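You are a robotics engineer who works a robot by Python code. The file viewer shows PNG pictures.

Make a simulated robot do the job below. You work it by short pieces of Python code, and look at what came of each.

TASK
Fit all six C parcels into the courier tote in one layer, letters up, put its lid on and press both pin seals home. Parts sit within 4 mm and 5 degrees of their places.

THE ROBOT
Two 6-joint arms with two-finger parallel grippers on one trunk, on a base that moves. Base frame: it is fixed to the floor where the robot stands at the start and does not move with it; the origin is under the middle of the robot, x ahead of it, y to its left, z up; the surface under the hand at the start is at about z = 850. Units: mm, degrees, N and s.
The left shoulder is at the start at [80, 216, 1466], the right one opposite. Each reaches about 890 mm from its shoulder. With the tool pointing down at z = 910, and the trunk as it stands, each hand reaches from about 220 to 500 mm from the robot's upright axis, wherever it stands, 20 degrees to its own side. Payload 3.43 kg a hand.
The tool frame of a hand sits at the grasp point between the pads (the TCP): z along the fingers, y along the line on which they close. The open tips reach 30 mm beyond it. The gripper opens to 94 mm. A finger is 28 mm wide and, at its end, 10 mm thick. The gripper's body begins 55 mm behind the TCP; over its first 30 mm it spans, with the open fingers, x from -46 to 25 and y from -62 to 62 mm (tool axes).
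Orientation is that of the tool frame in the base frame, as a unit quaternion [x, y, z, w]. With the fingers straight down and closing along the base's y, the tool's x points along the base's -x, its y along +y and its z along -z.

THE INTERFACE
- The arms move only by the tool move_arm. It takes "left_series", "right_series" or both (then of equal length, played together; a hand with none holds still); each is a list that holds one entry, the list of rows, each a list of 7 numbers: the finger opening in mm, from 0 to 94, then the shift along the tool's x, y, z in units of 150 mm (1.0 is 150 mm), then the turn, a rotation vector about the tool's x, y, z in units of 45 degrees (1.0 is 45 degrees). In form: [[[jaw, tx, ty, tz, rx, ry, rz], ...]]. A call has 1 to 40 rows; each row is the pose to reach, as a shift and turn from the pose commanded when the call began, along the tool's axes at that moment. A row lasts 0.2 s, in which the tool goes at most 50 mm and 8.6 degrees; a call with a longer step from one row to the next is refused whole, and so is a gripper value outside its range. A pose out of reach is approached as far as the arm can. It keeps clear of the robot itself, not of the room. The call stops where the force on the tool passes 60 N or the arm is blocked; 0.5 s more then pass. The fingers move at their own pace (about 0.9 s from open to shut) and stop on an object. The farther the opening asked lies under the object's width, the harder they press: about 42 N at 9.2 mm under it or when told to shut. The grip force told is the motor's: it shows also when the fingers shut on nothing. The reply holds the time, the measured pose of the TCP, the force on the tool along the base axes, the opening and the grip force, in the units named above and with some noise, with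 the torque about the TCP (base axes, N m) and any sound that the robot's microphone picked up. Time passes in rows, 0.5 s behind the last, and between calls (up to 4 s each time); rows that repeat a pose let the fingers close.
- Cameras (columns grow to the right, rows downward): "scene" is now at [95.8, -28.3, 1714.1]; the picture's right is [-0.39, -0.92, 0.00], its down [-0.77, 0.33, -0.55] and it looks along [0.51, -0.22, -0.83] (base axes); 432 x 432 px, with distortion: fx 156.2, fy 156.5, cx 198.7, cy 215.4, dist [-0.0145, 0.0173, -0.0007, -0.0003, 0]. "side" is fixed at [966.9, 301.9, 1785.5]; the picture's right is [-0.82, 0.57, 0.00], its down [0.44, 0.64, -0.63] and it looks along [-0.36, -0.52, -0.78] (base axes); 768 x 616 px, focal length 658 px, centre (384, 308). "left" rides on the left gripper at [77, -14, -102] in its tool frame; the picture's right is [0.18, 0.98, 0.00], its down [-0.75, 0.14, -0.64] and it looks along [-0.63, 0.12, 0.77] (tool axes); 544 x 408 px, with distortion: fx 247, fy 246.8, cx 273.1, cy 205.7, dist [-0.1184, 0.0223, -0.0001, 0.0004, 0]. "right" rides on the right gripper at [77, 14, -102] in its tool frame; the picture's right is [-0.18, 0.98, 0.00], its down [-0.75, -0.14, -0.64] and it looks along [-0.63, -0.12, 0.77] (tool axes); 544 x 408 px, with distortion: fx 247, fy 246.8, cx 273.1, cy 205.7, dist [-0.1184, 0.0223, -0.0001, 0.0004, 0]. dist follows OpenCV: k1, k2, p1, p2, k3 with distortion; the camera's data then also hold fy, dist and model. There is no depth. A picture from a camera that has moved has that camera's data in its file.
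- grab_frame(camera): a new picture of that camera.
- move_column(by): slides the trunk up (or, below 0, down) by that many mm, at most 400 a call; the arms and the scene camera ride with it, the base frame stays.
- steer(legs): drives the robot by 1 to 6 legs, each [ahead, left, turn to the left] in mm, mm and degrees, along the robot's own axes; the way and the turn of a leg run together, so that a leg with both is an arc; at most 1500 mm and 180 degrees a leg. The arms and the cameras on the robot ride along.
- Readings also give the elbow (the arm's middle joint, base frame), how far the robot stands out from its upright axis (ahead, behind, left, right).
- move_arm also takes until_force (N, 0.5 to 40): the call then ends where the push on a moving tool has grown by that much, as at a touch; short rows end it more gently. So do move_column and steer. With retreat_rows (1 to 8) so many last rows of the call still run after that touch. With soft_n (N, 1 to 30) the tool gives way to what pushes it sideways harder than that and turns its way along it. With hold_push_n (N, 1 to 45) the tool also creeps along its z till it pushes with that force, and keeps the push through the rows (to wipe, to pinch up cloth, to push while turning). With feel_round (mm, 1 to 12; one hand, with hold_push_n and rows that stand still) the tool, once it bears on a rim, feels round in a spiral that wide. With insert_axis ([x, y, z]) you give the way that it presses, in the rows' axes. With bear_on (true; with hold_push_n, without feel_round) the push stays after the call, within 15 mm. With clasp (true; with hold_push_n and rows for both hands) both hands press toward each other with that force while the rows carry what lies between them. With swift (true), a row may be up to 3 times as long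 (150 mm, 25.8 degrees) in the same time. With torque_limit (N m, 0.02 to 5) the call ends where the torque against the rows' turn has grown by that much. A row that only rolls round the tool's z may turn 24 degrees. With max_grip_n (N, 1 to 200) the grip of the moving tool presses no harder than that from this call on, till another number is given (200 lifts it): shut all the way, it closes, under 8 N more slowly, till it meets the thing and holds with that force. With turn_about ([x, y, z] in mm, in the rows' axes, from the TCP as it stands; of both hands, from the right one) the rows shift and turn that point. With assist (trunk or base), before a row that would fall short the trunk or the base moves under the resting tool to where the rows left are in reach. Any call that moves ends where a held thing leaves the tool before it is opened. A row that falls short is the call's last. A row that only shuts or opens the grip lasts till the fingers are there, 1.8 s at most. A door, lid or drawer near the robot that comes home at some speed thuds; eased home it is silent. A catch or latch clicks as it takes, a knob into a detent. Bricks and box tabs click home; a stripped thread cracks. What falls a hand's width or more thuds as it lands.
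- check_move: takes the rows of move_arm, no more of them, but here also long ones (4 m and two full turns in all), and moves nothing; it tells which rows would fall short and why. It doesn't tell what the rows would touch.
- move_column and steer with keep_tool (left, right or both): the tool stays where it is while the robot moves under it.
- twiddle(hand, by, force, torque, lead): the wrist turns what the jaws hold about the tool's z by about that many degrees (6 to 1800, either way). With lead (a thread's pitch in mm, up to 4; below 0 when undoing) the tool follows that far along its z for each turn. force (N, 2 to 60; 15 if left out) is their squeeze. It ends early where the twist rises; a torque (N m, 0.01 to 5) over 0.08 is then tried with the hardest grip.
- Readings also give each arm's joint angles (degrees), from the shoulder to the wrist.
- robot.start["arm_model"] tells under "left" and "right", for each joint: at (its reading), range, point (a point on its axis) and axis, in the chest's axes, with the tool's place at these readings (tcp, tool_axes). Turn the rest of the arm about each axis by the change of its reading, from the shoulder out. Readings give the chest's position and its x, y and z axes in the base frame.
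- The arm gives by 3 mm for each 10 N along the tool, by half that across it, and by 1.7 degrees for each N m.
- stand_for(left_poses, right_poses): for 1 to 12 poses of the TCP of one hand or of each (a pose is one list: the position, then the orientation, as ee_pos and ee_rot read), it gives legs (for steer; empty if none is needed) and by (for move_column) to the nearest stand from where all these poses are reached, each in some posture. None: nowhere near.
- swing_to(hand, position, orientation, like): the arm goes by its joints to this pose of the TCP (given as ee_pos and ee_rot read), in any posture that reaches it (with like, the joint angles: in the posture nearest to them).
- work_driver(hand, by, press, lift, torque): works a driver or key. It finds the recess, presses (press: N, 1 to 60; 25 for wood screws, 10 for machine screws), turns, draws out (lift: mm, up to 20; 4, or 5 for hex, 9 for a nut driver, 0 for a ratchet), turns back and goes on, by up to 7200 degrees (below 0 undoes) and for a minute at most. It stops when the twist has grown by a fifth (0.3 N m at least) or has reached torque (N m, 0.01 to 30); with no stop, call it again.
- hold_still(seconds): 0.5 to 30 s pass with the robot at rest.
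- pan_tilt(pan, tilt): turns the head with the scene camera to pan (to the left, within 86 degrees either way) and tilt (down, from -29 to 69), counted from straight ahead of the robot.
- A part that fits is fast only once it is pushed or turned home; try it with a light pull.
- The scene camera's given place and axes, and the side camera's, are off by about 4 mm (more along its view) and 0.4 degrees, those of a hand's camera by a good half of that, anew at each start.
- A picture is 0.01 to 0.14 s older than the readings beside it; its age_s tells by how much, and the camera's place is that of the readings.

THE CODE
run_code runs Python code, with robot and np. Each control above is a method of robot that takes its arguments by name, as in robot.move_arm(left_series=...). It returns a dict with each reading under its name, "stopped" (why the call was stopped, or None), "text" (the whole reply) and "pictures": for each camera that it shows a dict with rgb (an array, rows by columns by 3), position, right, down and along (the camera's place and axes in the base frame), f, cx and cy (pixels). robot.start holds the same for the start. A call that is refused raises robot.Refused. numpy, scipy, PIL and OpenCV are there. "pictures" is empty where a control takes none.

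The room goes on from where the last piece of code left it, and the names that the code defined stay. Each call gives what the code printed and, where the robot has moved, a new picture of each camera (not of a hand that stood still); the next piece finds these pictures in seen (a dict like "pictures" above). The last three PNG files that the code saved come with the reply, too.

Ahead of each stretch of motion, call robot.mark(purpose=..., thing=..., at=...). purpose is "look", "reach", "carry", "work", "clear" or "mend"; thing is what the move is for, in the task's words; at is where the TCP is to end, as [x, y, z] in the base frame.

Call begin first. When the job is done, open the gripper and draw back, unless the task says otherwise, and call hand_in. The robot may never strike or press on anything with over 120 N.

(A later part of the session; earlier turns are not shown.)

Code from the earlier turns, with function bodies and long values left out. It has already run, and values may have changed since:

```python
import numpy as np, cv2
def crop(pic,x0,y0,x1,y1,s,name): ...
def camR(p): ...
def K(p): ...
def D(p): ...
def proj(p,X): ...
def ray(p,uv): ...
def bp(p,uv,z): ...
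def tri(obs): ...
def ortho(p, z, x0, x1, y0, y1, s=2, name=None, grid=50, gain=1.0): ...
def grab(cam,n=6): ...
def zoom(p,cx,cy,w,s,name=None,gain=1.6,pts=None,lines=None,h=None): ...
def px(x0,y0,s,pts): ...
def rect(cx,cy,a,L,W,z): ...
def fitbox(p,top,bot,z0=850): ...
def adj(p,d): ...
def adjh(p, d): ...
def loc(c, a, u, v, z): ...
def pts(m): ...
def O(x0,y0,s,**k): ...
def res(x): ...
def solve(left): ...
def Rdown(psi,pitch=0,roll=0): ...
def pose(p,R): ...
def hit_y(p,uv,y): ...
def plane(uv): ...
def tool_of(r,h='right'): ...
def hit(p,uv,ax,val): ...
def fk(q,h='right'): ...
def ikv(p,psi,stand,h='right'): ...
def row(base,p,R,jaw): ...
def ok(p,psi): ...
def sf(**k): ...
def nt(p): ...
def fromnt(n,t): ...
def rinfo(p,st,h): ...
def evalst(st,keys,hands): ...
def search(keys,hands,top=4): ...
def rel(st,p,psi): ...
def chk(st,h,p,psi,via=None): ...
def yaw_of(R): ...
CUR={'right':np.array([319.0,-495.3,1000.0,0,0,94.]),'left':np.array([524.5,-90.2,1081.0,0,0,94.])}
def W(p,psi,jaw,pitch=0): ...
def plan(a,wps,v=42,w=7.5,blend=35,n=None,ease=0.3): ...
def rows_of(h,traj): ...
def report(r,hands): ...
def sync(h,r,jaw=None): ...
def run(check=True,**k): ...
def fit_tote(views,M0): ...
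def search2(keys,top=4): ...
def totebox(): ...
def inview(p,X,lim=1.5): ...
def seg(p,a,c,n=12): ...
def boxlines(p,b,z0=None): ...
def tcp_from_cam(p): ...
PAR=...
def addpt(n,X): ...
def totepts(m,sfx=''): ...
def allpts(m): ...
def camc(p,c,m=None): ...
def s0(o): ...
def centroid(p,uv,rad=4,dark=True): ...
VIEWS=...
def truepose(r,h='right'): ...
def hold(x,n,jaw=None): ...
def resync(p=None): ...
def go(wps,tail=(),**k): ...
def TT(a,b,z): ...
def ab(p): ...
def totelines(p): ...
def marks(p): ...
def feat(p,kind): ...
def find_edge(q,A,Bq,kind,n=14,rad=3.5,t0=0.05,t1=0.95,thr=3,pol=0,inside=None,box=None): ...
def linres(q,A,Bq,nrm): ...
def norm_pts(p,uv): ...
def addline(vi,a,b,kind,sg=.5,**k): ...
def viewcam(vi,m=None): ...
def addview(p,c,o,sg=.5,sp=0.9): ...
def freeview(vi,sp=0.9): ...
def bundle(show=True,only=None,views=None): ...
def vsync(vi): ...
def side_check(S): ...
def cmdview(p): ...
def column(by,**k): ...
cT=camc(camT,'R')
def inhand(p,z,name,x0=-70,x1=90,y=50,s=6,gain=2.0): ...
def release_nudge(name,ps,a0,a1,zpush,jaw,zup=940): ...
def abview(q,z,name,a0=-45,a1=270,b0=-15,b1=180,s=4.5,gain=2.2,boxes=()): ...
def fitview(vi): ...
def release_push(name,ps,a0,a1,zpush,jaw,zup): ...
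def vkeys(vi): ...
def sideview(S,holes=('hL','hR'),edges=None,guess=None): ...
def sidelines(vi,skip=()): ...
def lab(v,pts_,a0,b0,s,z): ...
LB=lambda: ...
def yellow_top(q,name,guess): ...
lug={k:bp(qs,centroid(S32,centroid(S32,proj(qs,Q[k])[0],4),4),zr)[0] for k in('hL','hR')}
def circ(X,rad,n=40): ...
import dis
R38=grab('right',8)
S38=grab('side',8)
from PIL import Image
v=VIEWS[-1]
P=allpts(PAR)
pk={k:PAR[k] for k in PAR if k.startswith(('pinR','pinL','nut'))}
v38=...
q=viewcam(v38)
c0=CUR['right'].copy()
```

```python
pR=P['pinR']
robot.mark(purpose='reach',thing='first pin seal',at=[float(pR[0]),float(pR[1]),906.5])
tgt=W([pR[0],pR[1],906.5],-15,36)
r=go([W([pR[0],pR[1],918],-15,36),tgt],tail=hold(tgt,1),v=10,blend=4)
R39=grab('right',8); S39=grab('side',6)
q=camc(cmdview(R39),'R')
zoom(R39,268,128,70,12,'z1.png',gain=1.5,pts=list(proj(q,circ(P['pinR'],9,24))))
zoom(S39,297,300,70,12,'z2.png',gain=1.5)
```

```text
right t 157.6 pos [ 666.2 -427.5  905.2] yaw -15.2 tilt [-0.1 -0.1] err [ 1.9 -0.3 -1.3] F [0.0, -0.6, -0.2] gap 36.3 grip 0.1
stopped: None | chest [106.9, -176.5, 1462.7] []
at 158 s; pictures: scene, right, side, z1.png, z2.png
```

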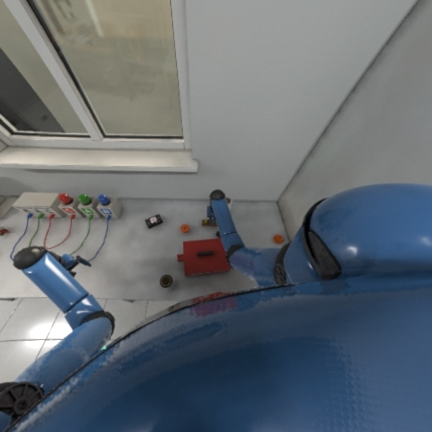

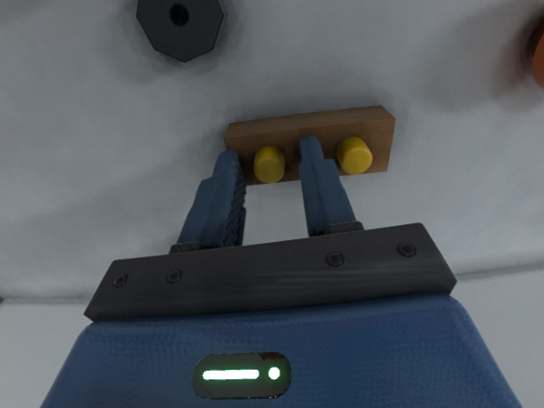

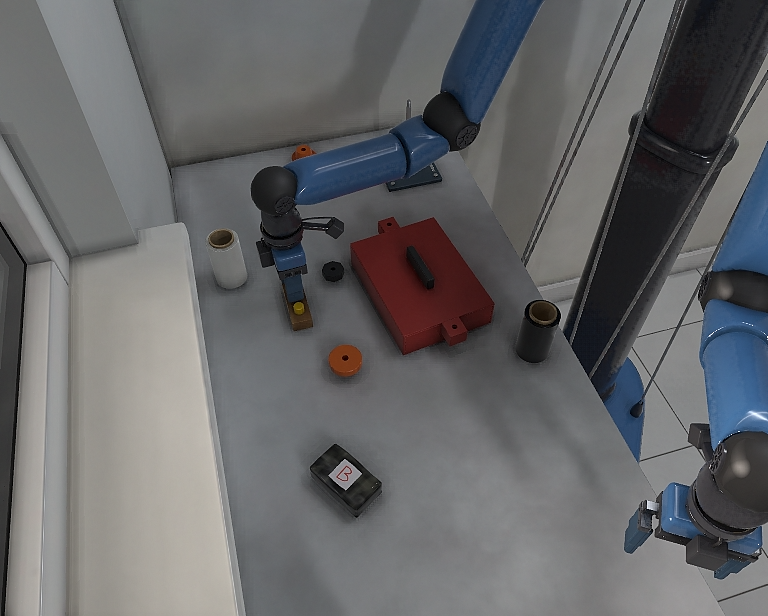

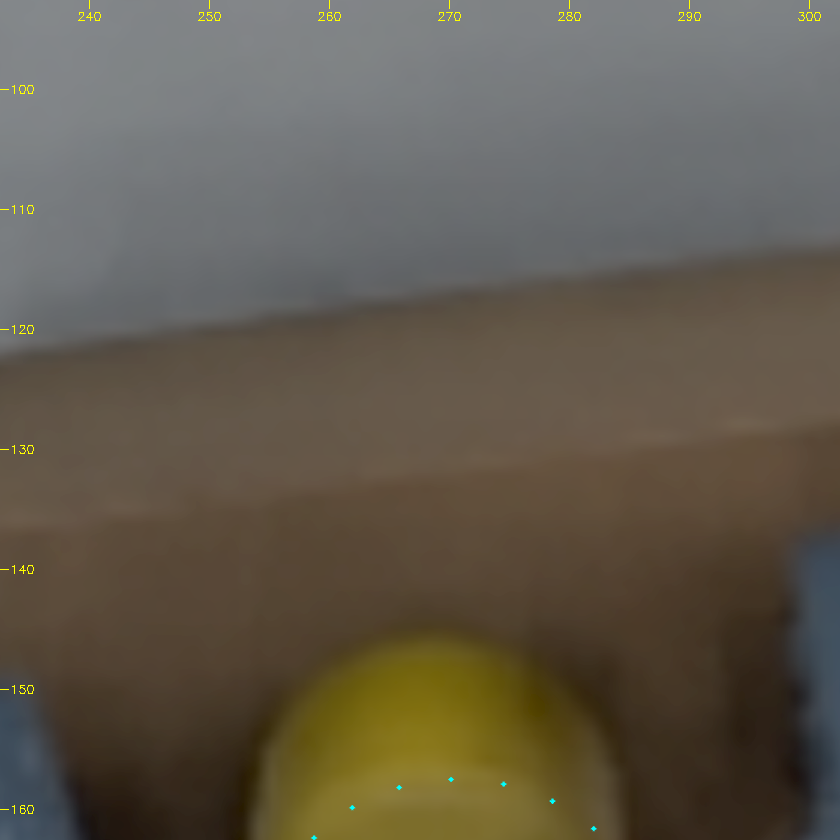

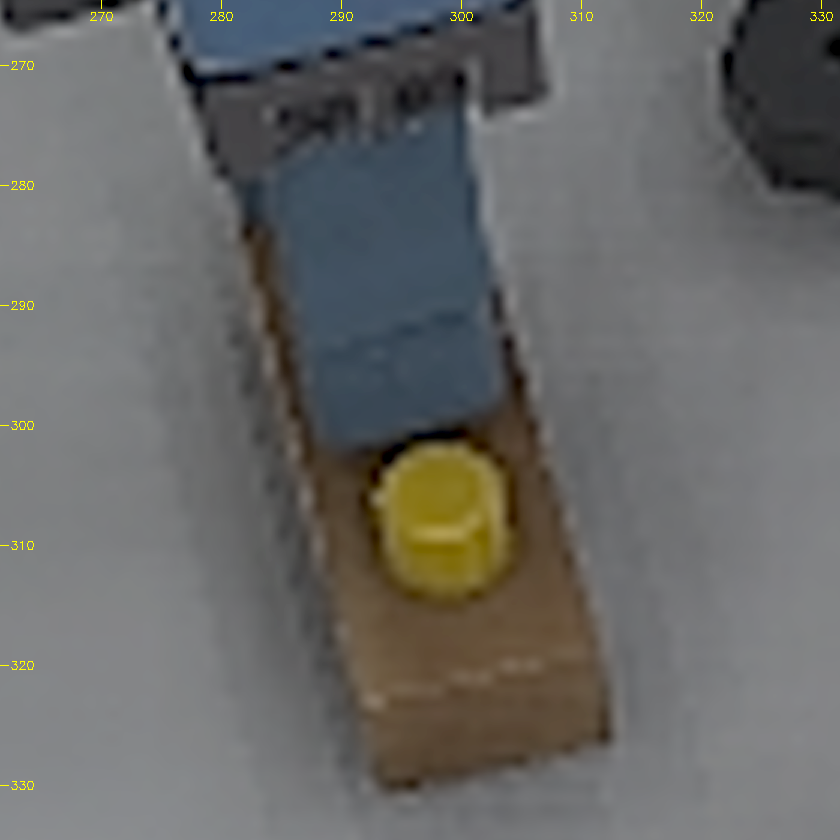

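```python
q=camc(cmdview(R39),'R')
for k in ['pinR','pinL','nut']: print(k,proj(q,P[k]))
zoom(R39,269,165,50,16,'z1.png',gain=1.5,pts=list(proj(q,circ(P['pinR'],9,24))))
zoom(R39,355,156,50,16,'z2.png',gain=1.5,pts=list(proj(q,circ(P['pinL'],9,24))))
zoom(R39,179,20,50,16,'z3.png',gain=3,pts=list(proj(q,P['nut'])))
```

```text
pinR [[270.77642209 171.1947348 ]]
pinL [[358.48143671 162.61529133]]
nut [[181.37139958  18.45405089]]
at 158 s; pictures: z1.png, z2.png, z3.png
```

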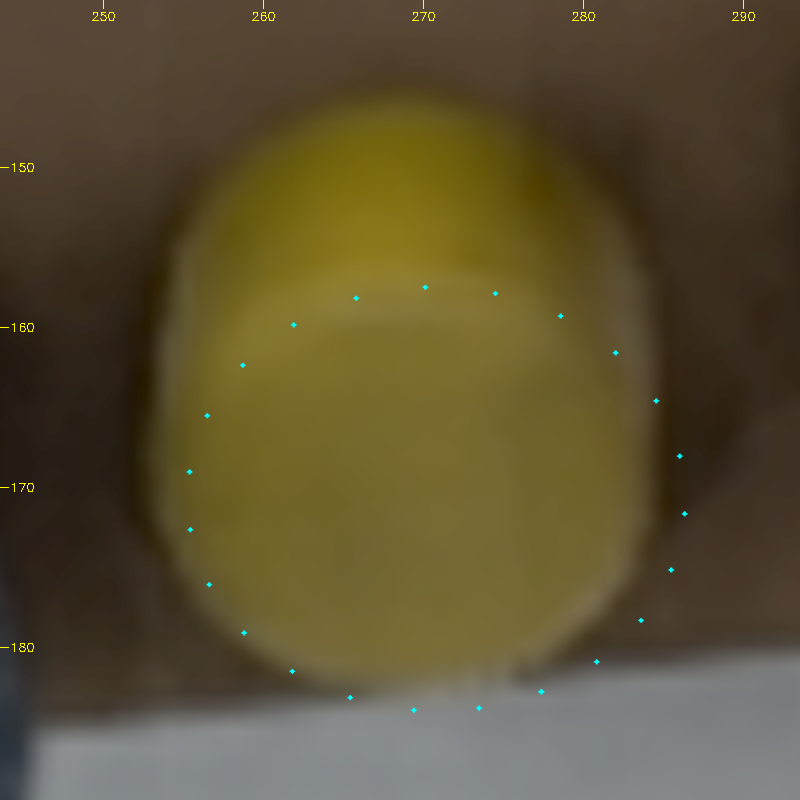

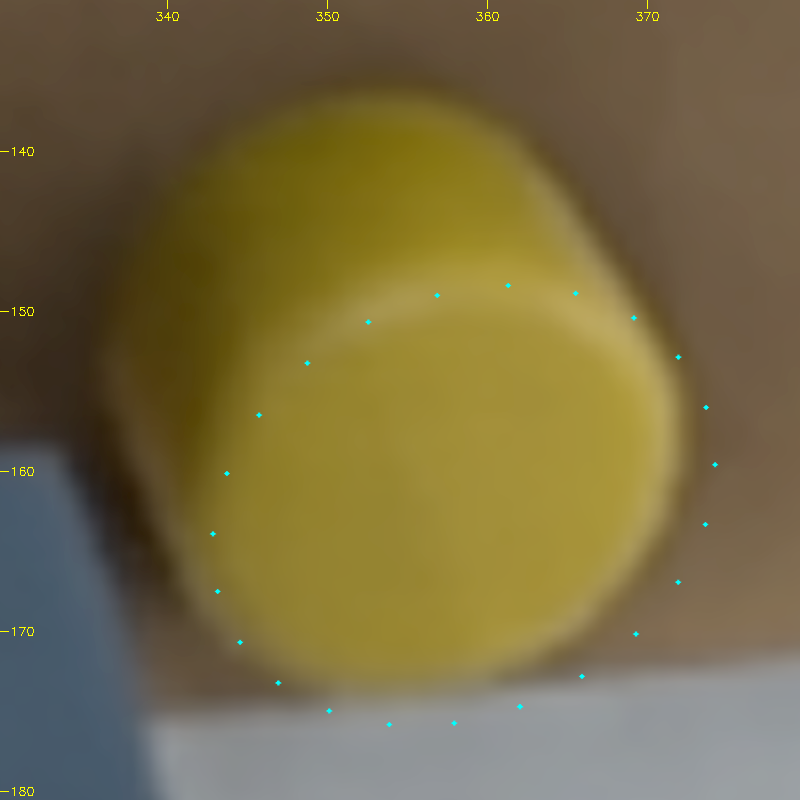

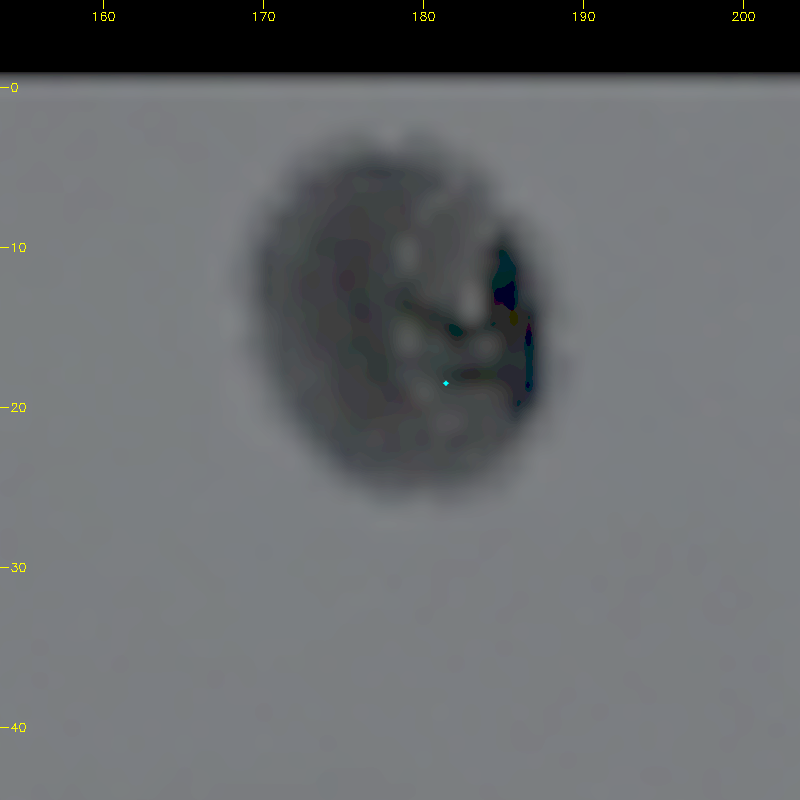

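```python
v39=addview(cmdview(R39),'R',{'pinR':np.array([268.7,169.7]),'pinL':np.array([356.4,160.7]),'nut':np.array([178.4,14.4])},sg=0.4,sp=1.5)
fitview(v39)
q=viewcam(v39)
for k in ['pinR','pinL','nut']: print(k,proj(q,P[k]))
c0=CUR['right'].copy()
vsync(v39)
print(c0,CUR['right'])
def intool(X,c=None):
    c=CUR['right'] if c is None else c
    return Rdown(c[3]).inv().apply(np.array(X)-c[:3])
print(intool(P['pinR']))
```

```text
V30_0 1.79(0.3), V30_1 0.38(0.3), V30_2 -0.27(0.4), V30_3 0.00(0.1), V30_4 -0.01(0.1), V30_5 0.10(0.1)
rms 0.6794752593385116 []
pinR [[268.5724205 169.2546603]]
pinL [[356.96624896 160.67753293]]
nut [[178.21287939  14.83322128]]
true [ 666.1 -426.7  906.2] yaw -14.90 tilt [0.01 0.  ] diff [ 1.9  0.5 -0.3] 0.1
ab [ 194.6 -131.5]
[ 664.2536923  -427.21561935  906.5         -15.            0.
   36.        ] [ 666.1174219  -426.71125143  906.24599709  -14.9029486     0.
   36.        ]
[ 1.67132443 -0.9667211  21.04052941]
at 158 s; pictures: none, as the robot has not moved
```

```python
c=CUR['right'].copy()
d=Rdown(c[3]).apply([1.0,-0.7,0])
t=c.copy(); t[:3]+=d
robot.mark(purpose='reach',thing='first pin seal',at=[float(x) for x in t[:3]])
r=go([],tail=hold(t,1,0),max_grip_n=40)
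print(r['text'] if r else None)
R40=grab('right',8)
zoom(R40,269,155,80,10,'z1.png',gain=1.5)
```

```text
right t 158.4 pos [ 664.8 -427.1  904.7] yaw -15.2 tilt [-0.1 -0.1] err [-0.2  0.  -1.5] F [0.7, -0.8, 1.0] gap 16.0 grip 41.7
stopped: None | chest [106.8, -176.4, 1462.7] []
t: 158.4
left_ee_pos: [527.5, 283.8, 1001.1]
left_ee_rot: [-0.329, 0.944, 0.0, 0.001]
left_wrist_force: [-0.4, -0.9, -0.5]
left_torque: [-0.04, 0.02, 0.04]
left_finger_gap: 94.0
left_finger_force: 0.2
left_joint angles: [26.8, 14.5, 0.0, 97.6, 0.1, -111.9, 5.3]
left_elbow: [267.5, 116.2, 1123.2]
right_ee_pos: [664.8, -427.1, 904.7]
right_ee_rot: [0.132, 0.991, -0.001, -0.001]
right_wrist_force: [0.7, -0.8, 1.0]
right_torque: [0.02, 0.02, 0.02]
right_finger_gap: 16.0
right_finger_force: 41.7
right_joint angles: [11.9, 16.4, 0.0, 77.6, 0.0, -94.1, 9.6]
right_elbow: [347.0, -398.4, 1125.7]
right joints allow a turn about the tool's z of: [160.0, -180.0]
trunk travel left (down, up): [-795.0, 45.0]
robot x, y, heading: [108.6, -177.9, 6.2]
stands out: [576.0, 404.0, 472.0, 364.0]
chest position: [106.8, -176.4, 1462.7]
chest axes: [[0.9938, 0.1111, -0.0002], [-0.1111, 0.9938, 0.0], [0.0002, 0.0, 1.0]]
head pan, tilt: [-23.2, 56.5]
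at 158 s; pictures: scene, right, side, z1.png
```

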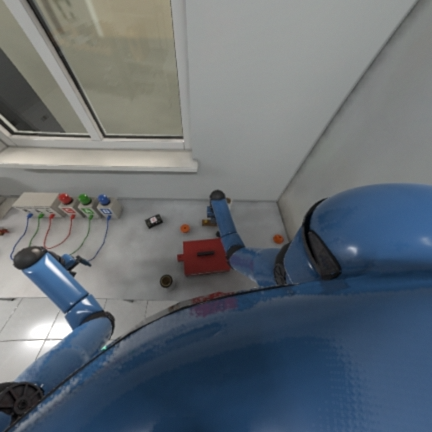

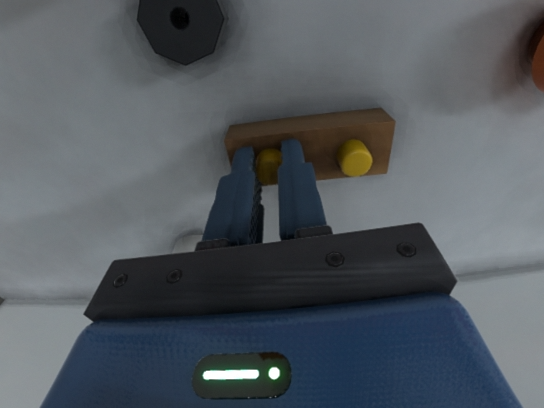

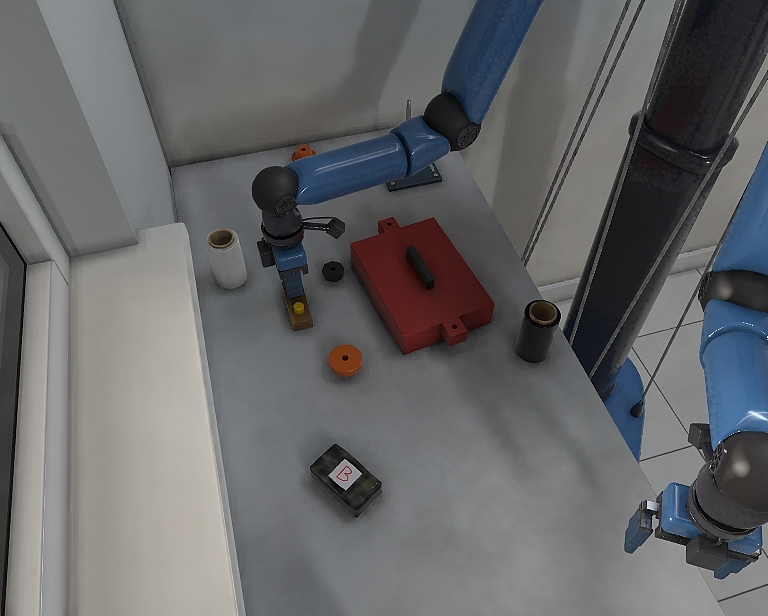

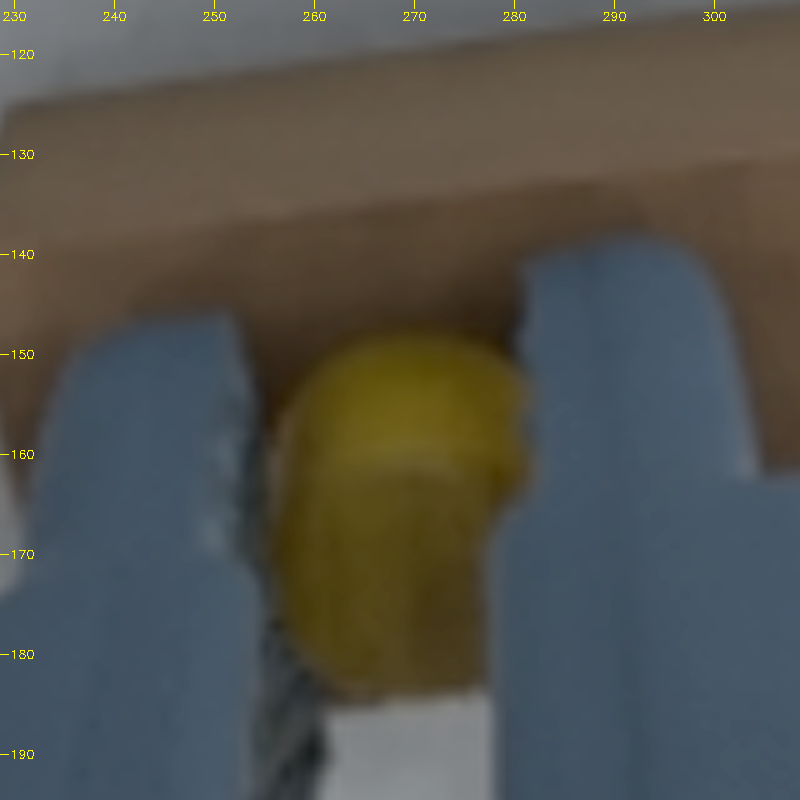

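```python
c=CUR['right'].copy()
t=c.copy(); t[2]=945
robot.mark(purpose='carry',thing='first pin seal',at=[float(x) for x in t[:3]])
r=go([t],v=12,blend=4)
R41=grab('right',8); S41=grab('side',6)
zoom(R41,269,155,80,10,'z1.png',gain=1.5)
zoom(S41,295,285,70,12,'z2.png',gain=1.5)
```

```text
right t 160.0 pos [ 663.7 -428.   946.1] yaw -15.2 tilt [-0.1 -0.1] err [-1.3 -0.9  1.1] F [0.9, 0.0, -0.5] gap 16.0 grip 42.2
stopped: None | chest [106.9, -176.4, 1462.7] []
at 160 s; pictures: scene, right, side, z1.png, z2.png
```

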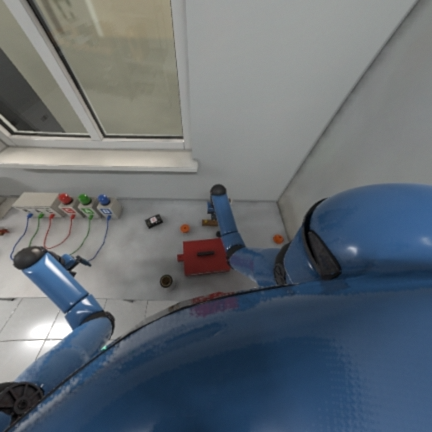

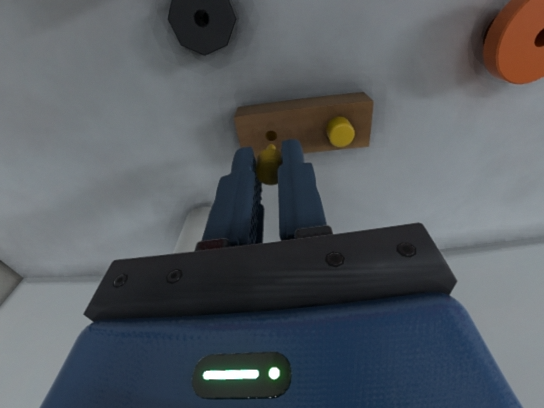

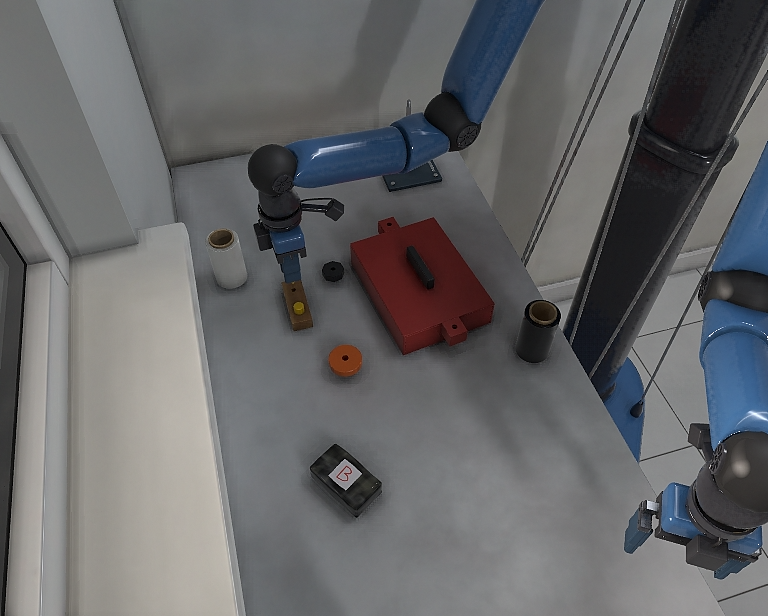

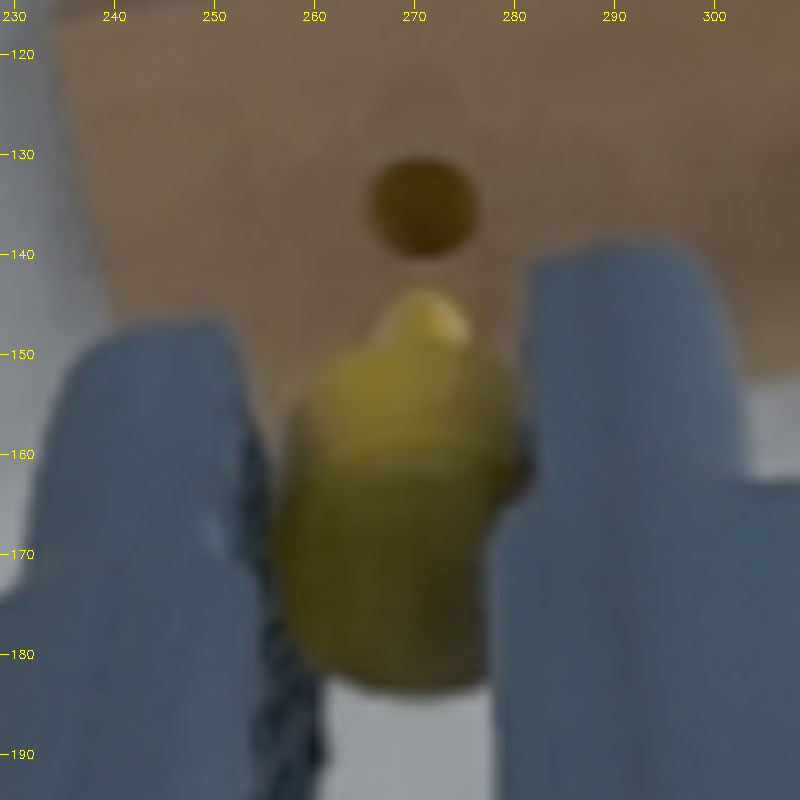

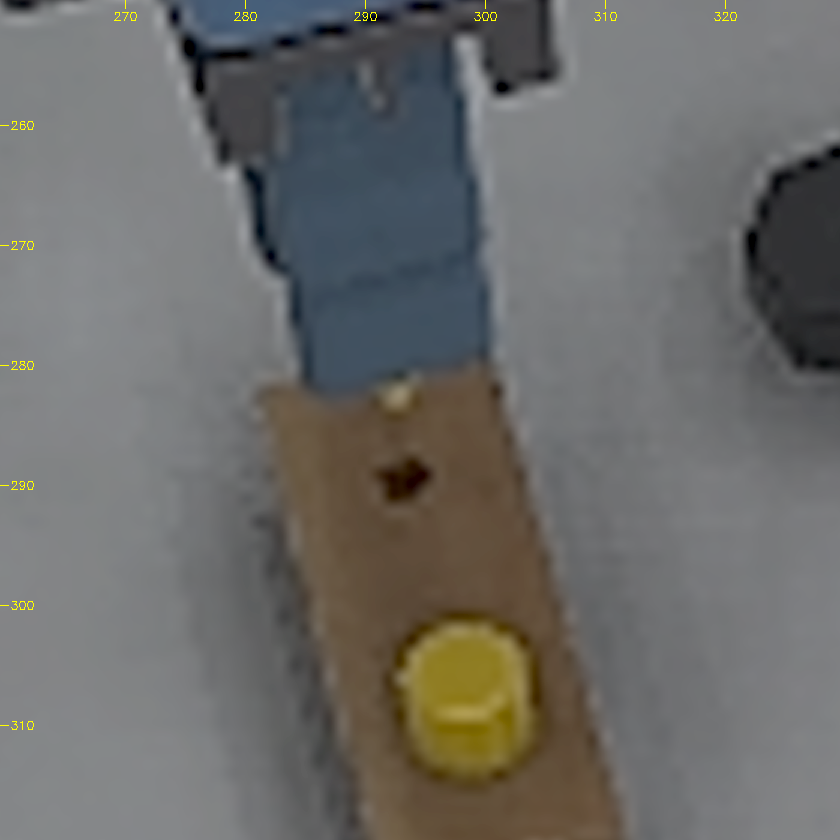

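```python
def ringpts(x,y,z,r,n=40):
    t=np.linspace(0,2*np.pi,n,endpoint=False)
    return np.c_[x+r*np.cos(t),y+r*np.sin(t),np.full(n,z)]
for x0 in [0,0.5,1.0,1.5]:
    top=proj(cT,ringpts(x0,0,21,9,200)); bot=proj(cT,ringpts(x0,0,33,9,200))
    print(x0,'top ring vmax %.1f vmin %.1f'%(top[:,1].max(),top[:,1].min()),'bot vmin %.1f'%bot[:,1].min(), 'centre',proj(cT,[x0,0,21]).round(1))
for z in [45,47,49,51,53,55]:
    ring=proj(cT,ringpts(0.7,0,z,3,100)); print(z,ring[:,1].min().round(1),ring[:,0].min().round(1),ring[:,0].max().round(1),proj(cT,[0.7,0,z]).round(1))
pts=list(proj(cT,ringpts(0.7,0,21,9,24)))+list(proj(cT,ringpts(0.7,0,33,9,24)))+list(proj(cT,ringpts(0.7,0,49,3,12)))
zoom(R41,270,160,60,14,'z1.png',gain=2,pts=pts)
# side camera: tip
qs=camc(S41,'S')
for L in [48,50,52,54,56]:
    print(L,proj(qs,[663.7,-428,945.7-L]).round(1))
print(proj(qs,[664.25,-427.2,873]))
```

```text
0 top ring vmax 184.1 vmin 157.6 bot vmin 147.7 centre [[270.9 171.4]]
0.5 top ring vmax 183.5 vmin 156.8 bot vmin 147.0 centre [[270.7 170.6]]
1.0 top ring vmax 182.8 vmin 156.0 bot vmin 146.2 centre [[270.5 169.9]]
1.5 top ring vmax 182.1 vmin 155.2 bot vmin 145.5 centre [[270.4 169.2]]
45 146.7 266.3 275.5 [[270.9 150.9]]
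47 145.3 266.4 275.5 [[270.9 149.5]]
49 144.0 266.4 275.5 [[270.9 148.1]]
51 142.6 266.5 275.4 [[271.  146.7]]
53 141.3 266.6 275.4 [[271.  145.4]]
55 140.0 266.6 275.4 [[271.  144.1]]
48 [[292.2 279.9]]
50 [[292.3 280.6]]
52 [[292.4 281.3]]
54 [[292.5 282.1]]
56 [[292.7 282.8]]
[[293.60405372 289.23421286]]
at 160 s; pictures: z1.png
```

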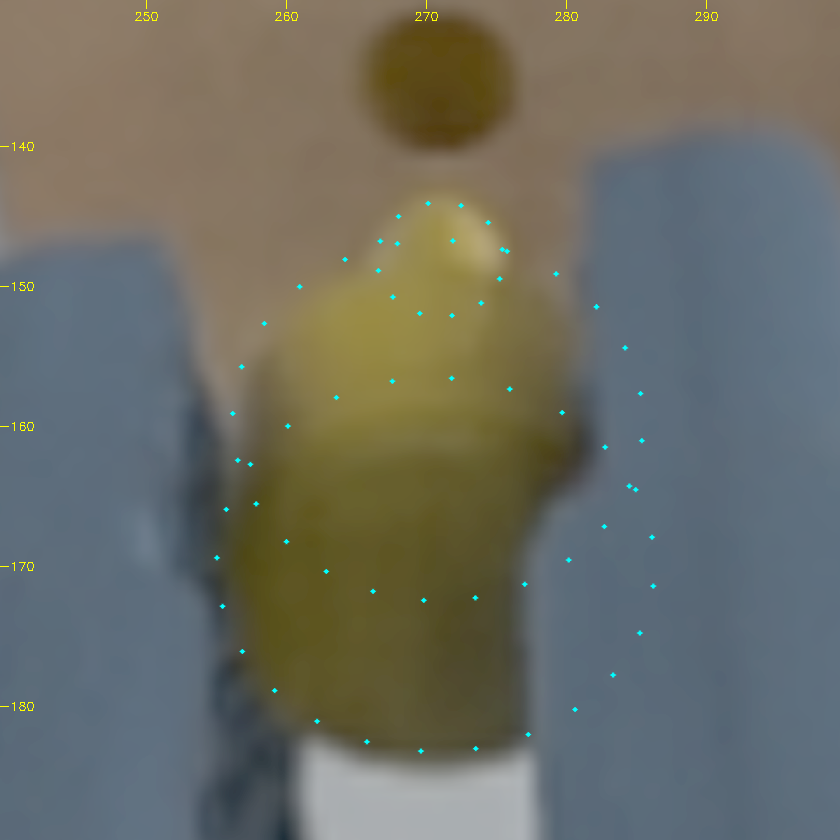

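```python
side_check(S41)
hL=lug['hL']; hR=lug['hR']; print(hL,hR)
c=CUR['right'].copy()
hov=W([hL[0],hL[1],969],-15,0)
robot.mark(purpose='carry',thing='first pin seal',at=[float(hL[0]),float(hL[1]),939.0])
r=go([W([645,-398,980],-15,0),W([hL[0]+8,hL[1]-12,982],-15,0),hov],tail=hold(hov,1),v=40,blend=20)
R42=grab('right',8); S42=grab('side',8)
q=camc(cmdview(R42),'R')
print(proj(q,[hL[0],hL[1],905.7]),proj(q,hL))
zoom(R42,270,148,70,12,'z1.png',gain=2,pts=list(proj(q,circ(np.array([hL[0],hL[1],905.7]),4.5,16))))
qs=camc(S42,'S'); u=proj(qs,hL)[0]
zoom(S42,u[0],u[1]-5,50,16,'z2.png',gain=1.8,pts=[u])
```

```text
tFR tNR [-1.3 -1.3 -1.3 -1.2 -1.2 -1.3]
tNR tNL [-1.2 -1.1 -0.9 -0.9 -0.7 -0.6]
bFR bFL [ 0.1 -0.   0.3  0.2  0.2 -1.9]
bFL bNL [0.1 0.1 0.1 0.2 0.3 0.1]
bFL bNL [0.2 0.1 0.1 0.2 0.2 0.1]
hL [-0.45 -1.07]
hR [ 0.37 -1.5 ]
[ 494.5390073  -177.13660749  902.84682354] [ 446.22721466 -439.97052973  902.84682354]
right t 162.6 pos [ 493.2 -176.6  968.8] yaw -15.2 tilt [-0.1  0. ] err [-1.3  0.5 -0.2] F [-0.3, -0.5, 0.0] gap 16.0 grip 42.5
stopped: None | chest [106.7, -176.4, 1462.7] []
[[271.18256915 139.91303305]] [[271.20496426 138.21898447]]
at 163 s; pictures: scene, right, side, z1.png, z2.png
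```

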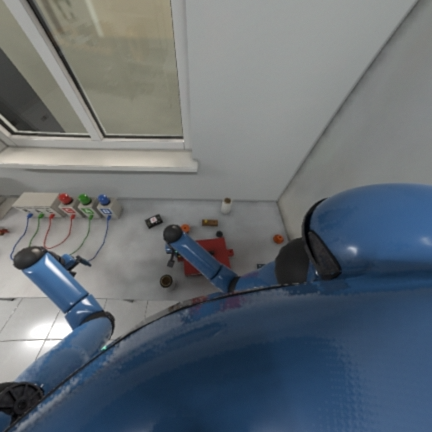

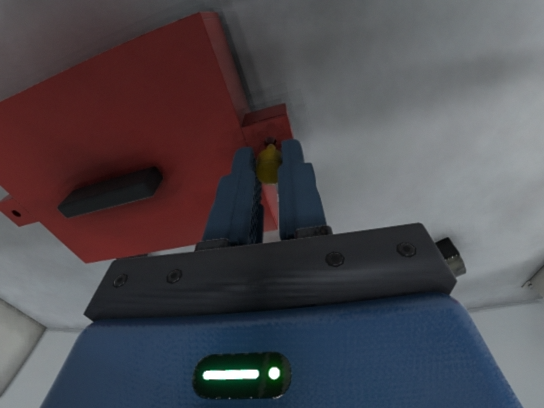

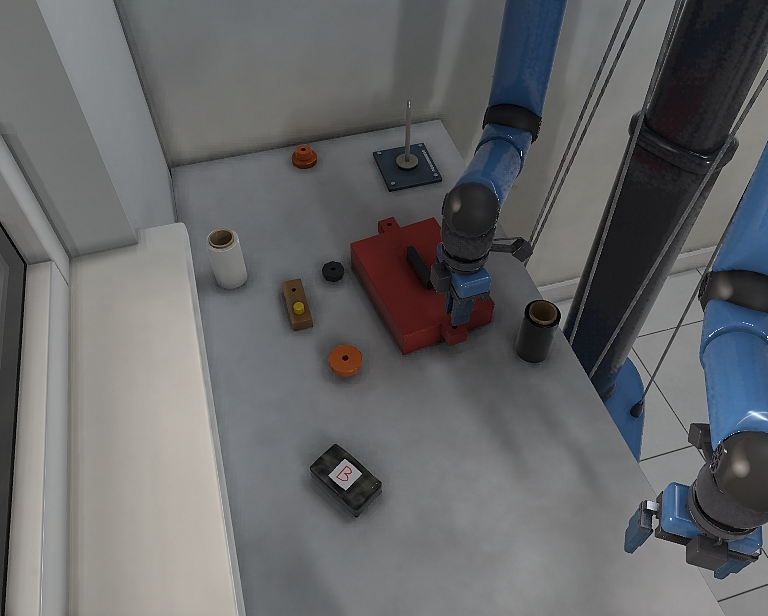

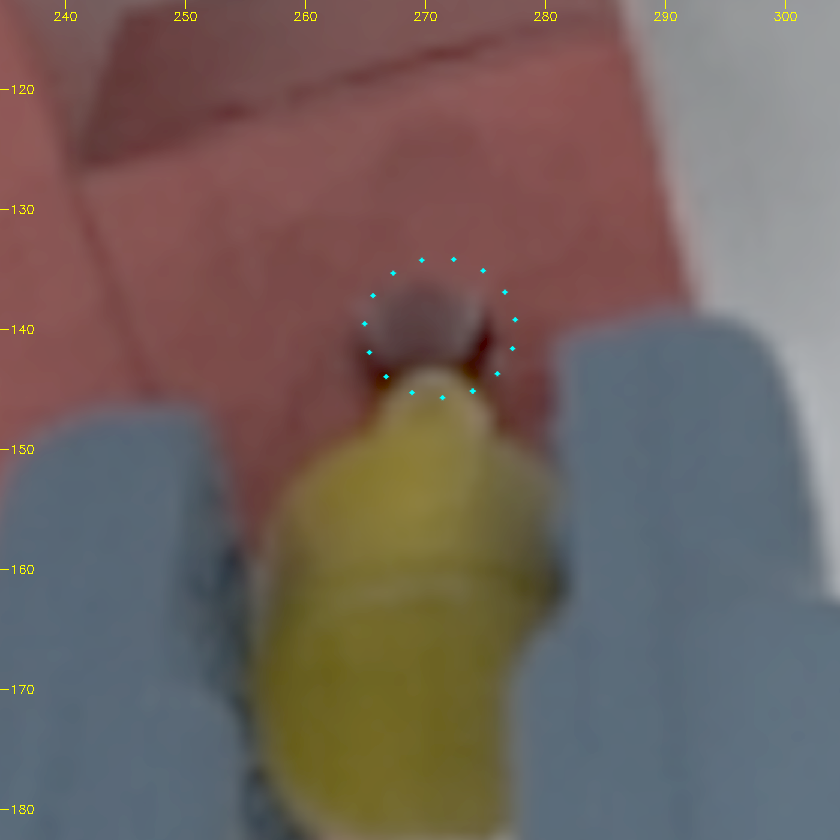

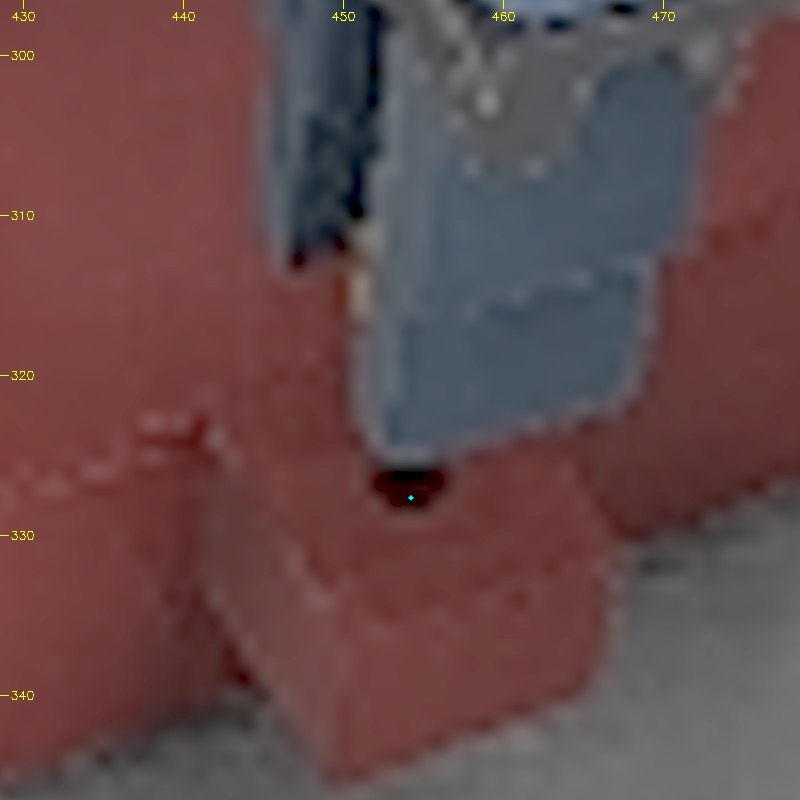

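```python
def hole_in_tool(uv,ztool):
    return bp(cT,np.array(uv,float),ztool)
h=hole_in_tool([269.9,141.9],968.8-905.7); print('lid hole in tool',h)
c=CUR['right'].copy()
off=np.array(h).ravel()[:2]-np.array([-0.2,0.0])+np.array([0.2,0.5])
print('off',off)
d=Rdown(c[3]).apply([0.65*off[0],0.65*off[1],0]); print(d)
t1=c.copy(); t1[:3]+=d; t1[2]=964
t2=t1.copy(); t2[2]=938
robot.mark(purpose='carry',thing='first pin seal',at=[float(x) for x in t2[:3]])
r=go([t1,t2],v=3.5,blend=2,until_force=6)
print(r['text'][:200]); print([l for l in r['text'].split('\n') if 'sound' in l.lower() or 'click' in l.lower() or 'right_' in l])
print(CUR['right'])
R43=grab('right',8); S43=grab('side',8)
zoom(R43,270,150,80,10,'z1.png',gain=2)
zoom(S43,u[0],u[1]-5,50,16,'z2.png',gain=1.8,pts=[u])
side_check(S43)
```

```text
lid hole in tool [[-1.32857832 -1.25090687 63.1       ]]
off [-0.92857832 -0.75090687]
[ 0.45668271 -0.62767516  0.        ]
right t 165.4 pos [ 493.1 -177.3  939.4] yaw -15.2 tilt [-0.2  0. ] err [-1.9  0.5  1.4] F [-3.0, 1.8, 3.5] gap 16.0 grip 42.4
stopped: None | chest [103.8, -176.7, 1463.0] ['heard: snap']
t: 165.4
left_ee_pos: [526.2, 284.4, 1001.1]
left_ee_rot: [-0.329, 0.944, 0.0, 0.001]
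left_wrist_force: [-0.1, -0.1, -1.0]
left_torque: [-0.02, -0.01, -0.02]
left_finger_gap: 94.0
left_finger_force: 0
['right_ee_pos: [493.1, -177.3, 939.4]', 'right_ee_rot: [0.132, 0.991, 0.0, -0.002]', 'right_wrist_force: [-3.0, 1.8, 3.5]', 'right_torque: [0.1, 0.04, -0.02]', 'right_finger_gap: 16.0', 'right_finger_force: 42.4', 'right_joint angles: [-29.3, -0.3, 0.0, 104.8, 0.2, -104.7, 50.9]', 'right_elbow: [239.8, -360.0, 1098.0]']
[ 494.99569001 -177.76428265  938.          -15.            0.
    0.        ]
tFR tNR [-1.3 -1.4 -1.3 -1.2 -1.2 -1.3]
tNR tNL [-1.1 -0.6]
bFR bFL [ 0.1  0.1  0.2  0.2  0.3 -2.2]
bFL bNL [ 0.2  0.1  0.1  0.2  0.2 -0. ]
bFL bNL [0.2 0.1 0.1 0.2 0.1 0.1]
hL [ 0.35 -0.02]
hR [ 0.3  -1.54]
at 165 s; pictures: scene, right, side, z1.png, z2.png
```

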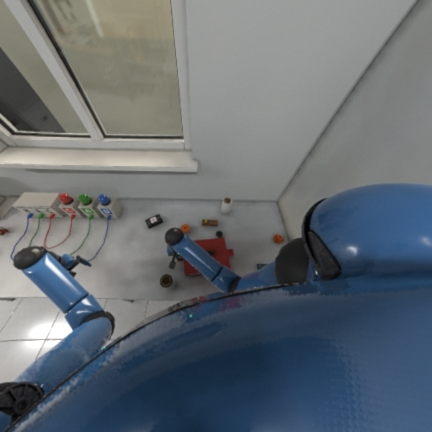

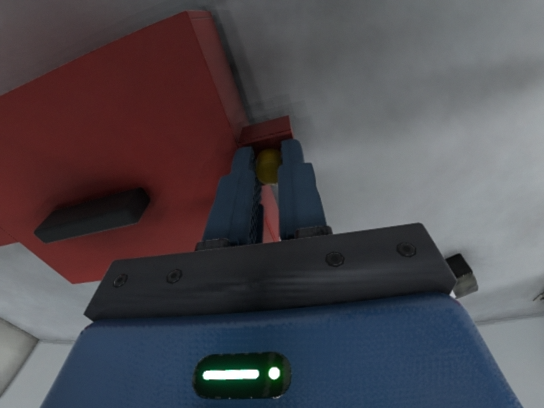

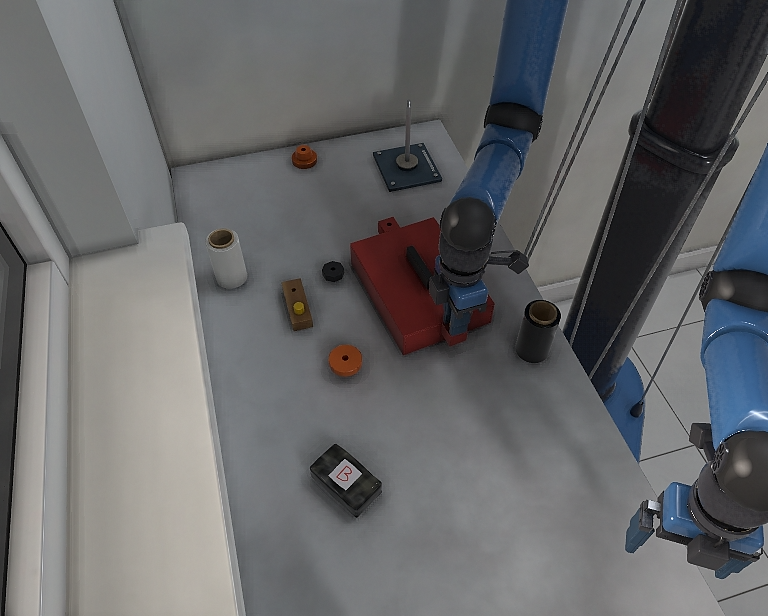

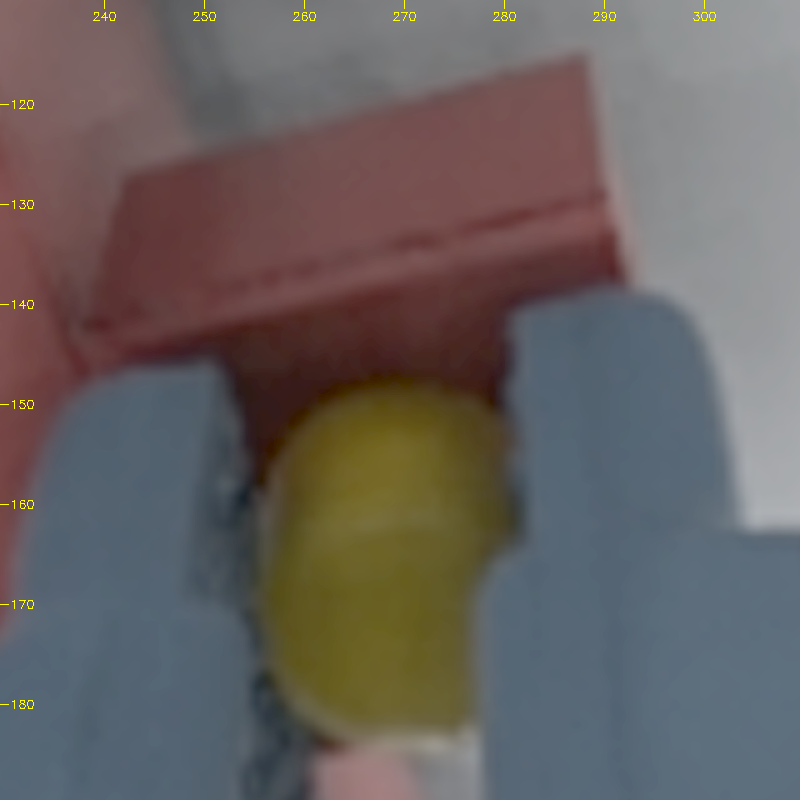

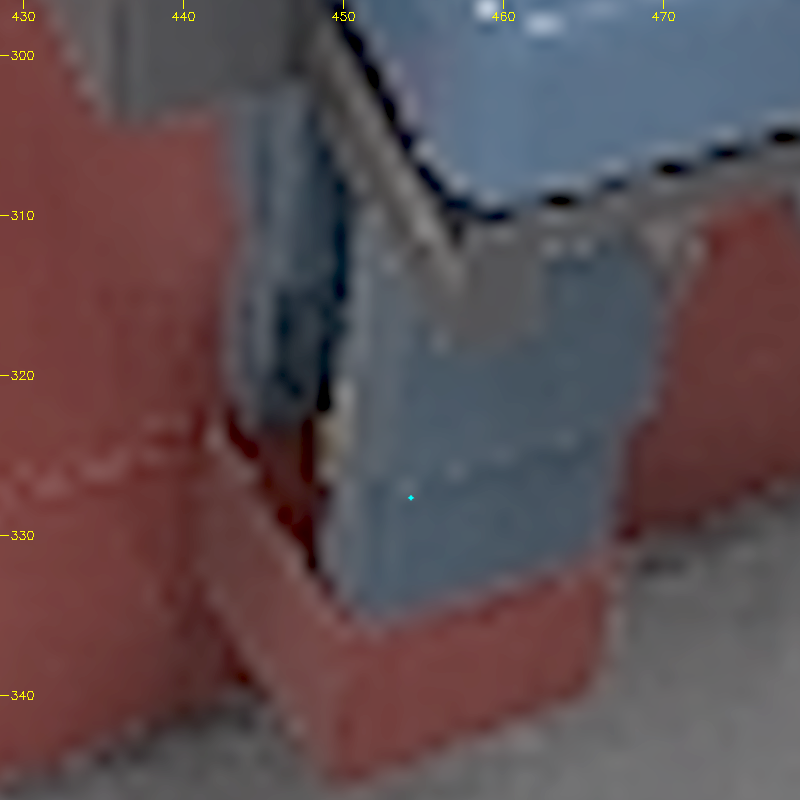

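```python
c=CUR['right'].copy()
t=c.copy(); t[:2]+=np.array([-0.8,0.45]); t[2]=933.5
robot.mark(purpose='work',thing='first pin seal',at=[float(t[0]),float(t[1]),938.7])
r=go([t],v=2.0,blend=1,until_force=12)
print([l for l in r['text'].split('\n') if 'heard' in l.lower() or 'stop' in l.lower() or 'right_ee_pos' in l or 'right_wrist' in l])
print(CUR['right'])
R44=grab('right',8)
zoom(R44,270,150,80,10,'z1.png',gain=2)
```

```text
right t 166.6 pos [ 493.1 -177.3  939.4] yaw -15.2 tilt [-0.1  0. ] err [-1.1  0.   5.9] F [-3.1, -0.8, 14.9] gap 16.0 grip 41.9
stopped: None | chest [104.6, -177.7, 1461.5] []
['right_ee_pos: [493.1, -177.3, 939.4]', 'right_wrist_force: [-3.1, -0.8, 14.9]']
[ 494.19569001 -177.31428265  933.5         -15.            0.
    0.        ]
at 167 s; pictures: scene, side, z1.png
```

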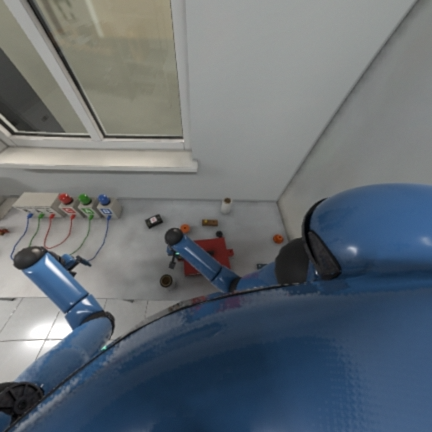

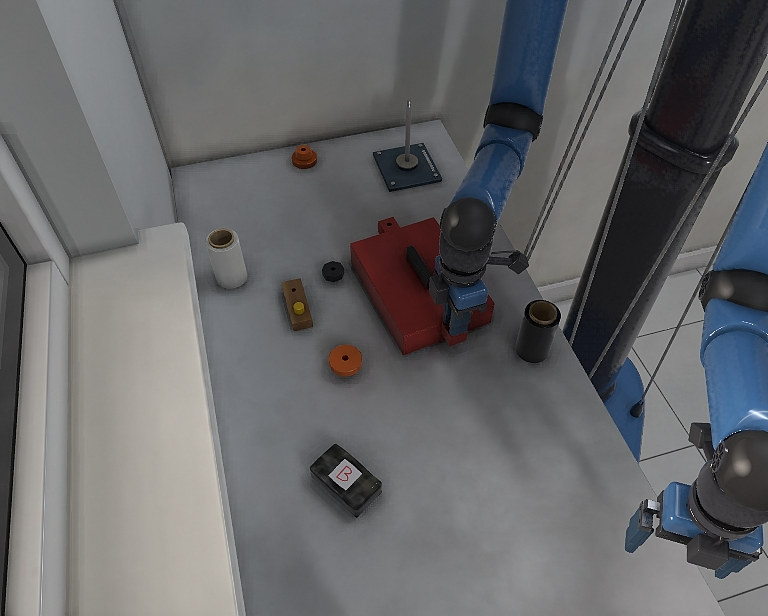

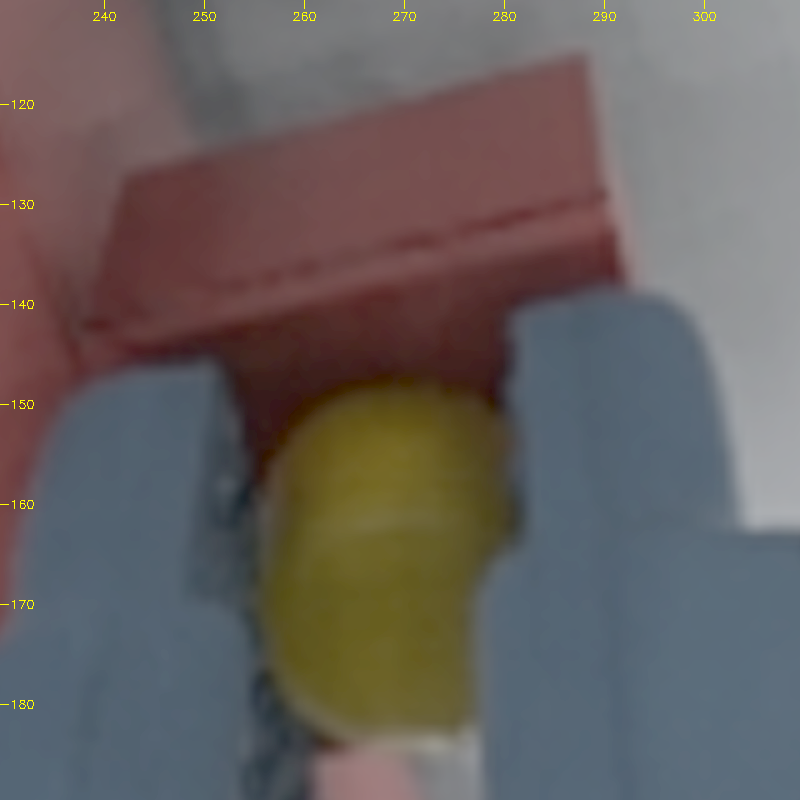

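```python
c=CUR['right'].copy()
t=c.copy(); t[0]-=0.8; t[2]=941.3
robot.mark(purpose='work',thing='first pin seal',at=[float(t[0]),float(t[1]),940.0])
r=go([t],tail=hold(t,2),v=4.0,blend=1)
print([l for l in r['text'].split('\n') if 'heard' in l.lower() or 'mean' in l.lower() or 'right_ee_pos' in l or 'right_wrist' in l])
```

```text
right t 168.3 pos [ 493.7 -177.4  941.1] yaw -15.2 tilt [-0.1  0.1] err [ 0.3 -0.1 -0.2] F [0.0, 0.6, -5.7] gap 16.0 grip 42.0
stopped: None | chest [107.4, -176.8, 1463.8] ['left_mean force: [-0.37, -0.26, 0.14]', 'right_mean force: [-0.42, 0.87, -5.03]']
['left_mean force: [-0.37, -0.26, 0.14]', 'right_ee_pos: [493.7, -177.4, 941.1]', 'right_wrist_force: [0.0, 0.6, -5.7]', 'right_mean force: [-0.42, 0.87, -5.03]']
at 168 s; pictures: scene, side
```

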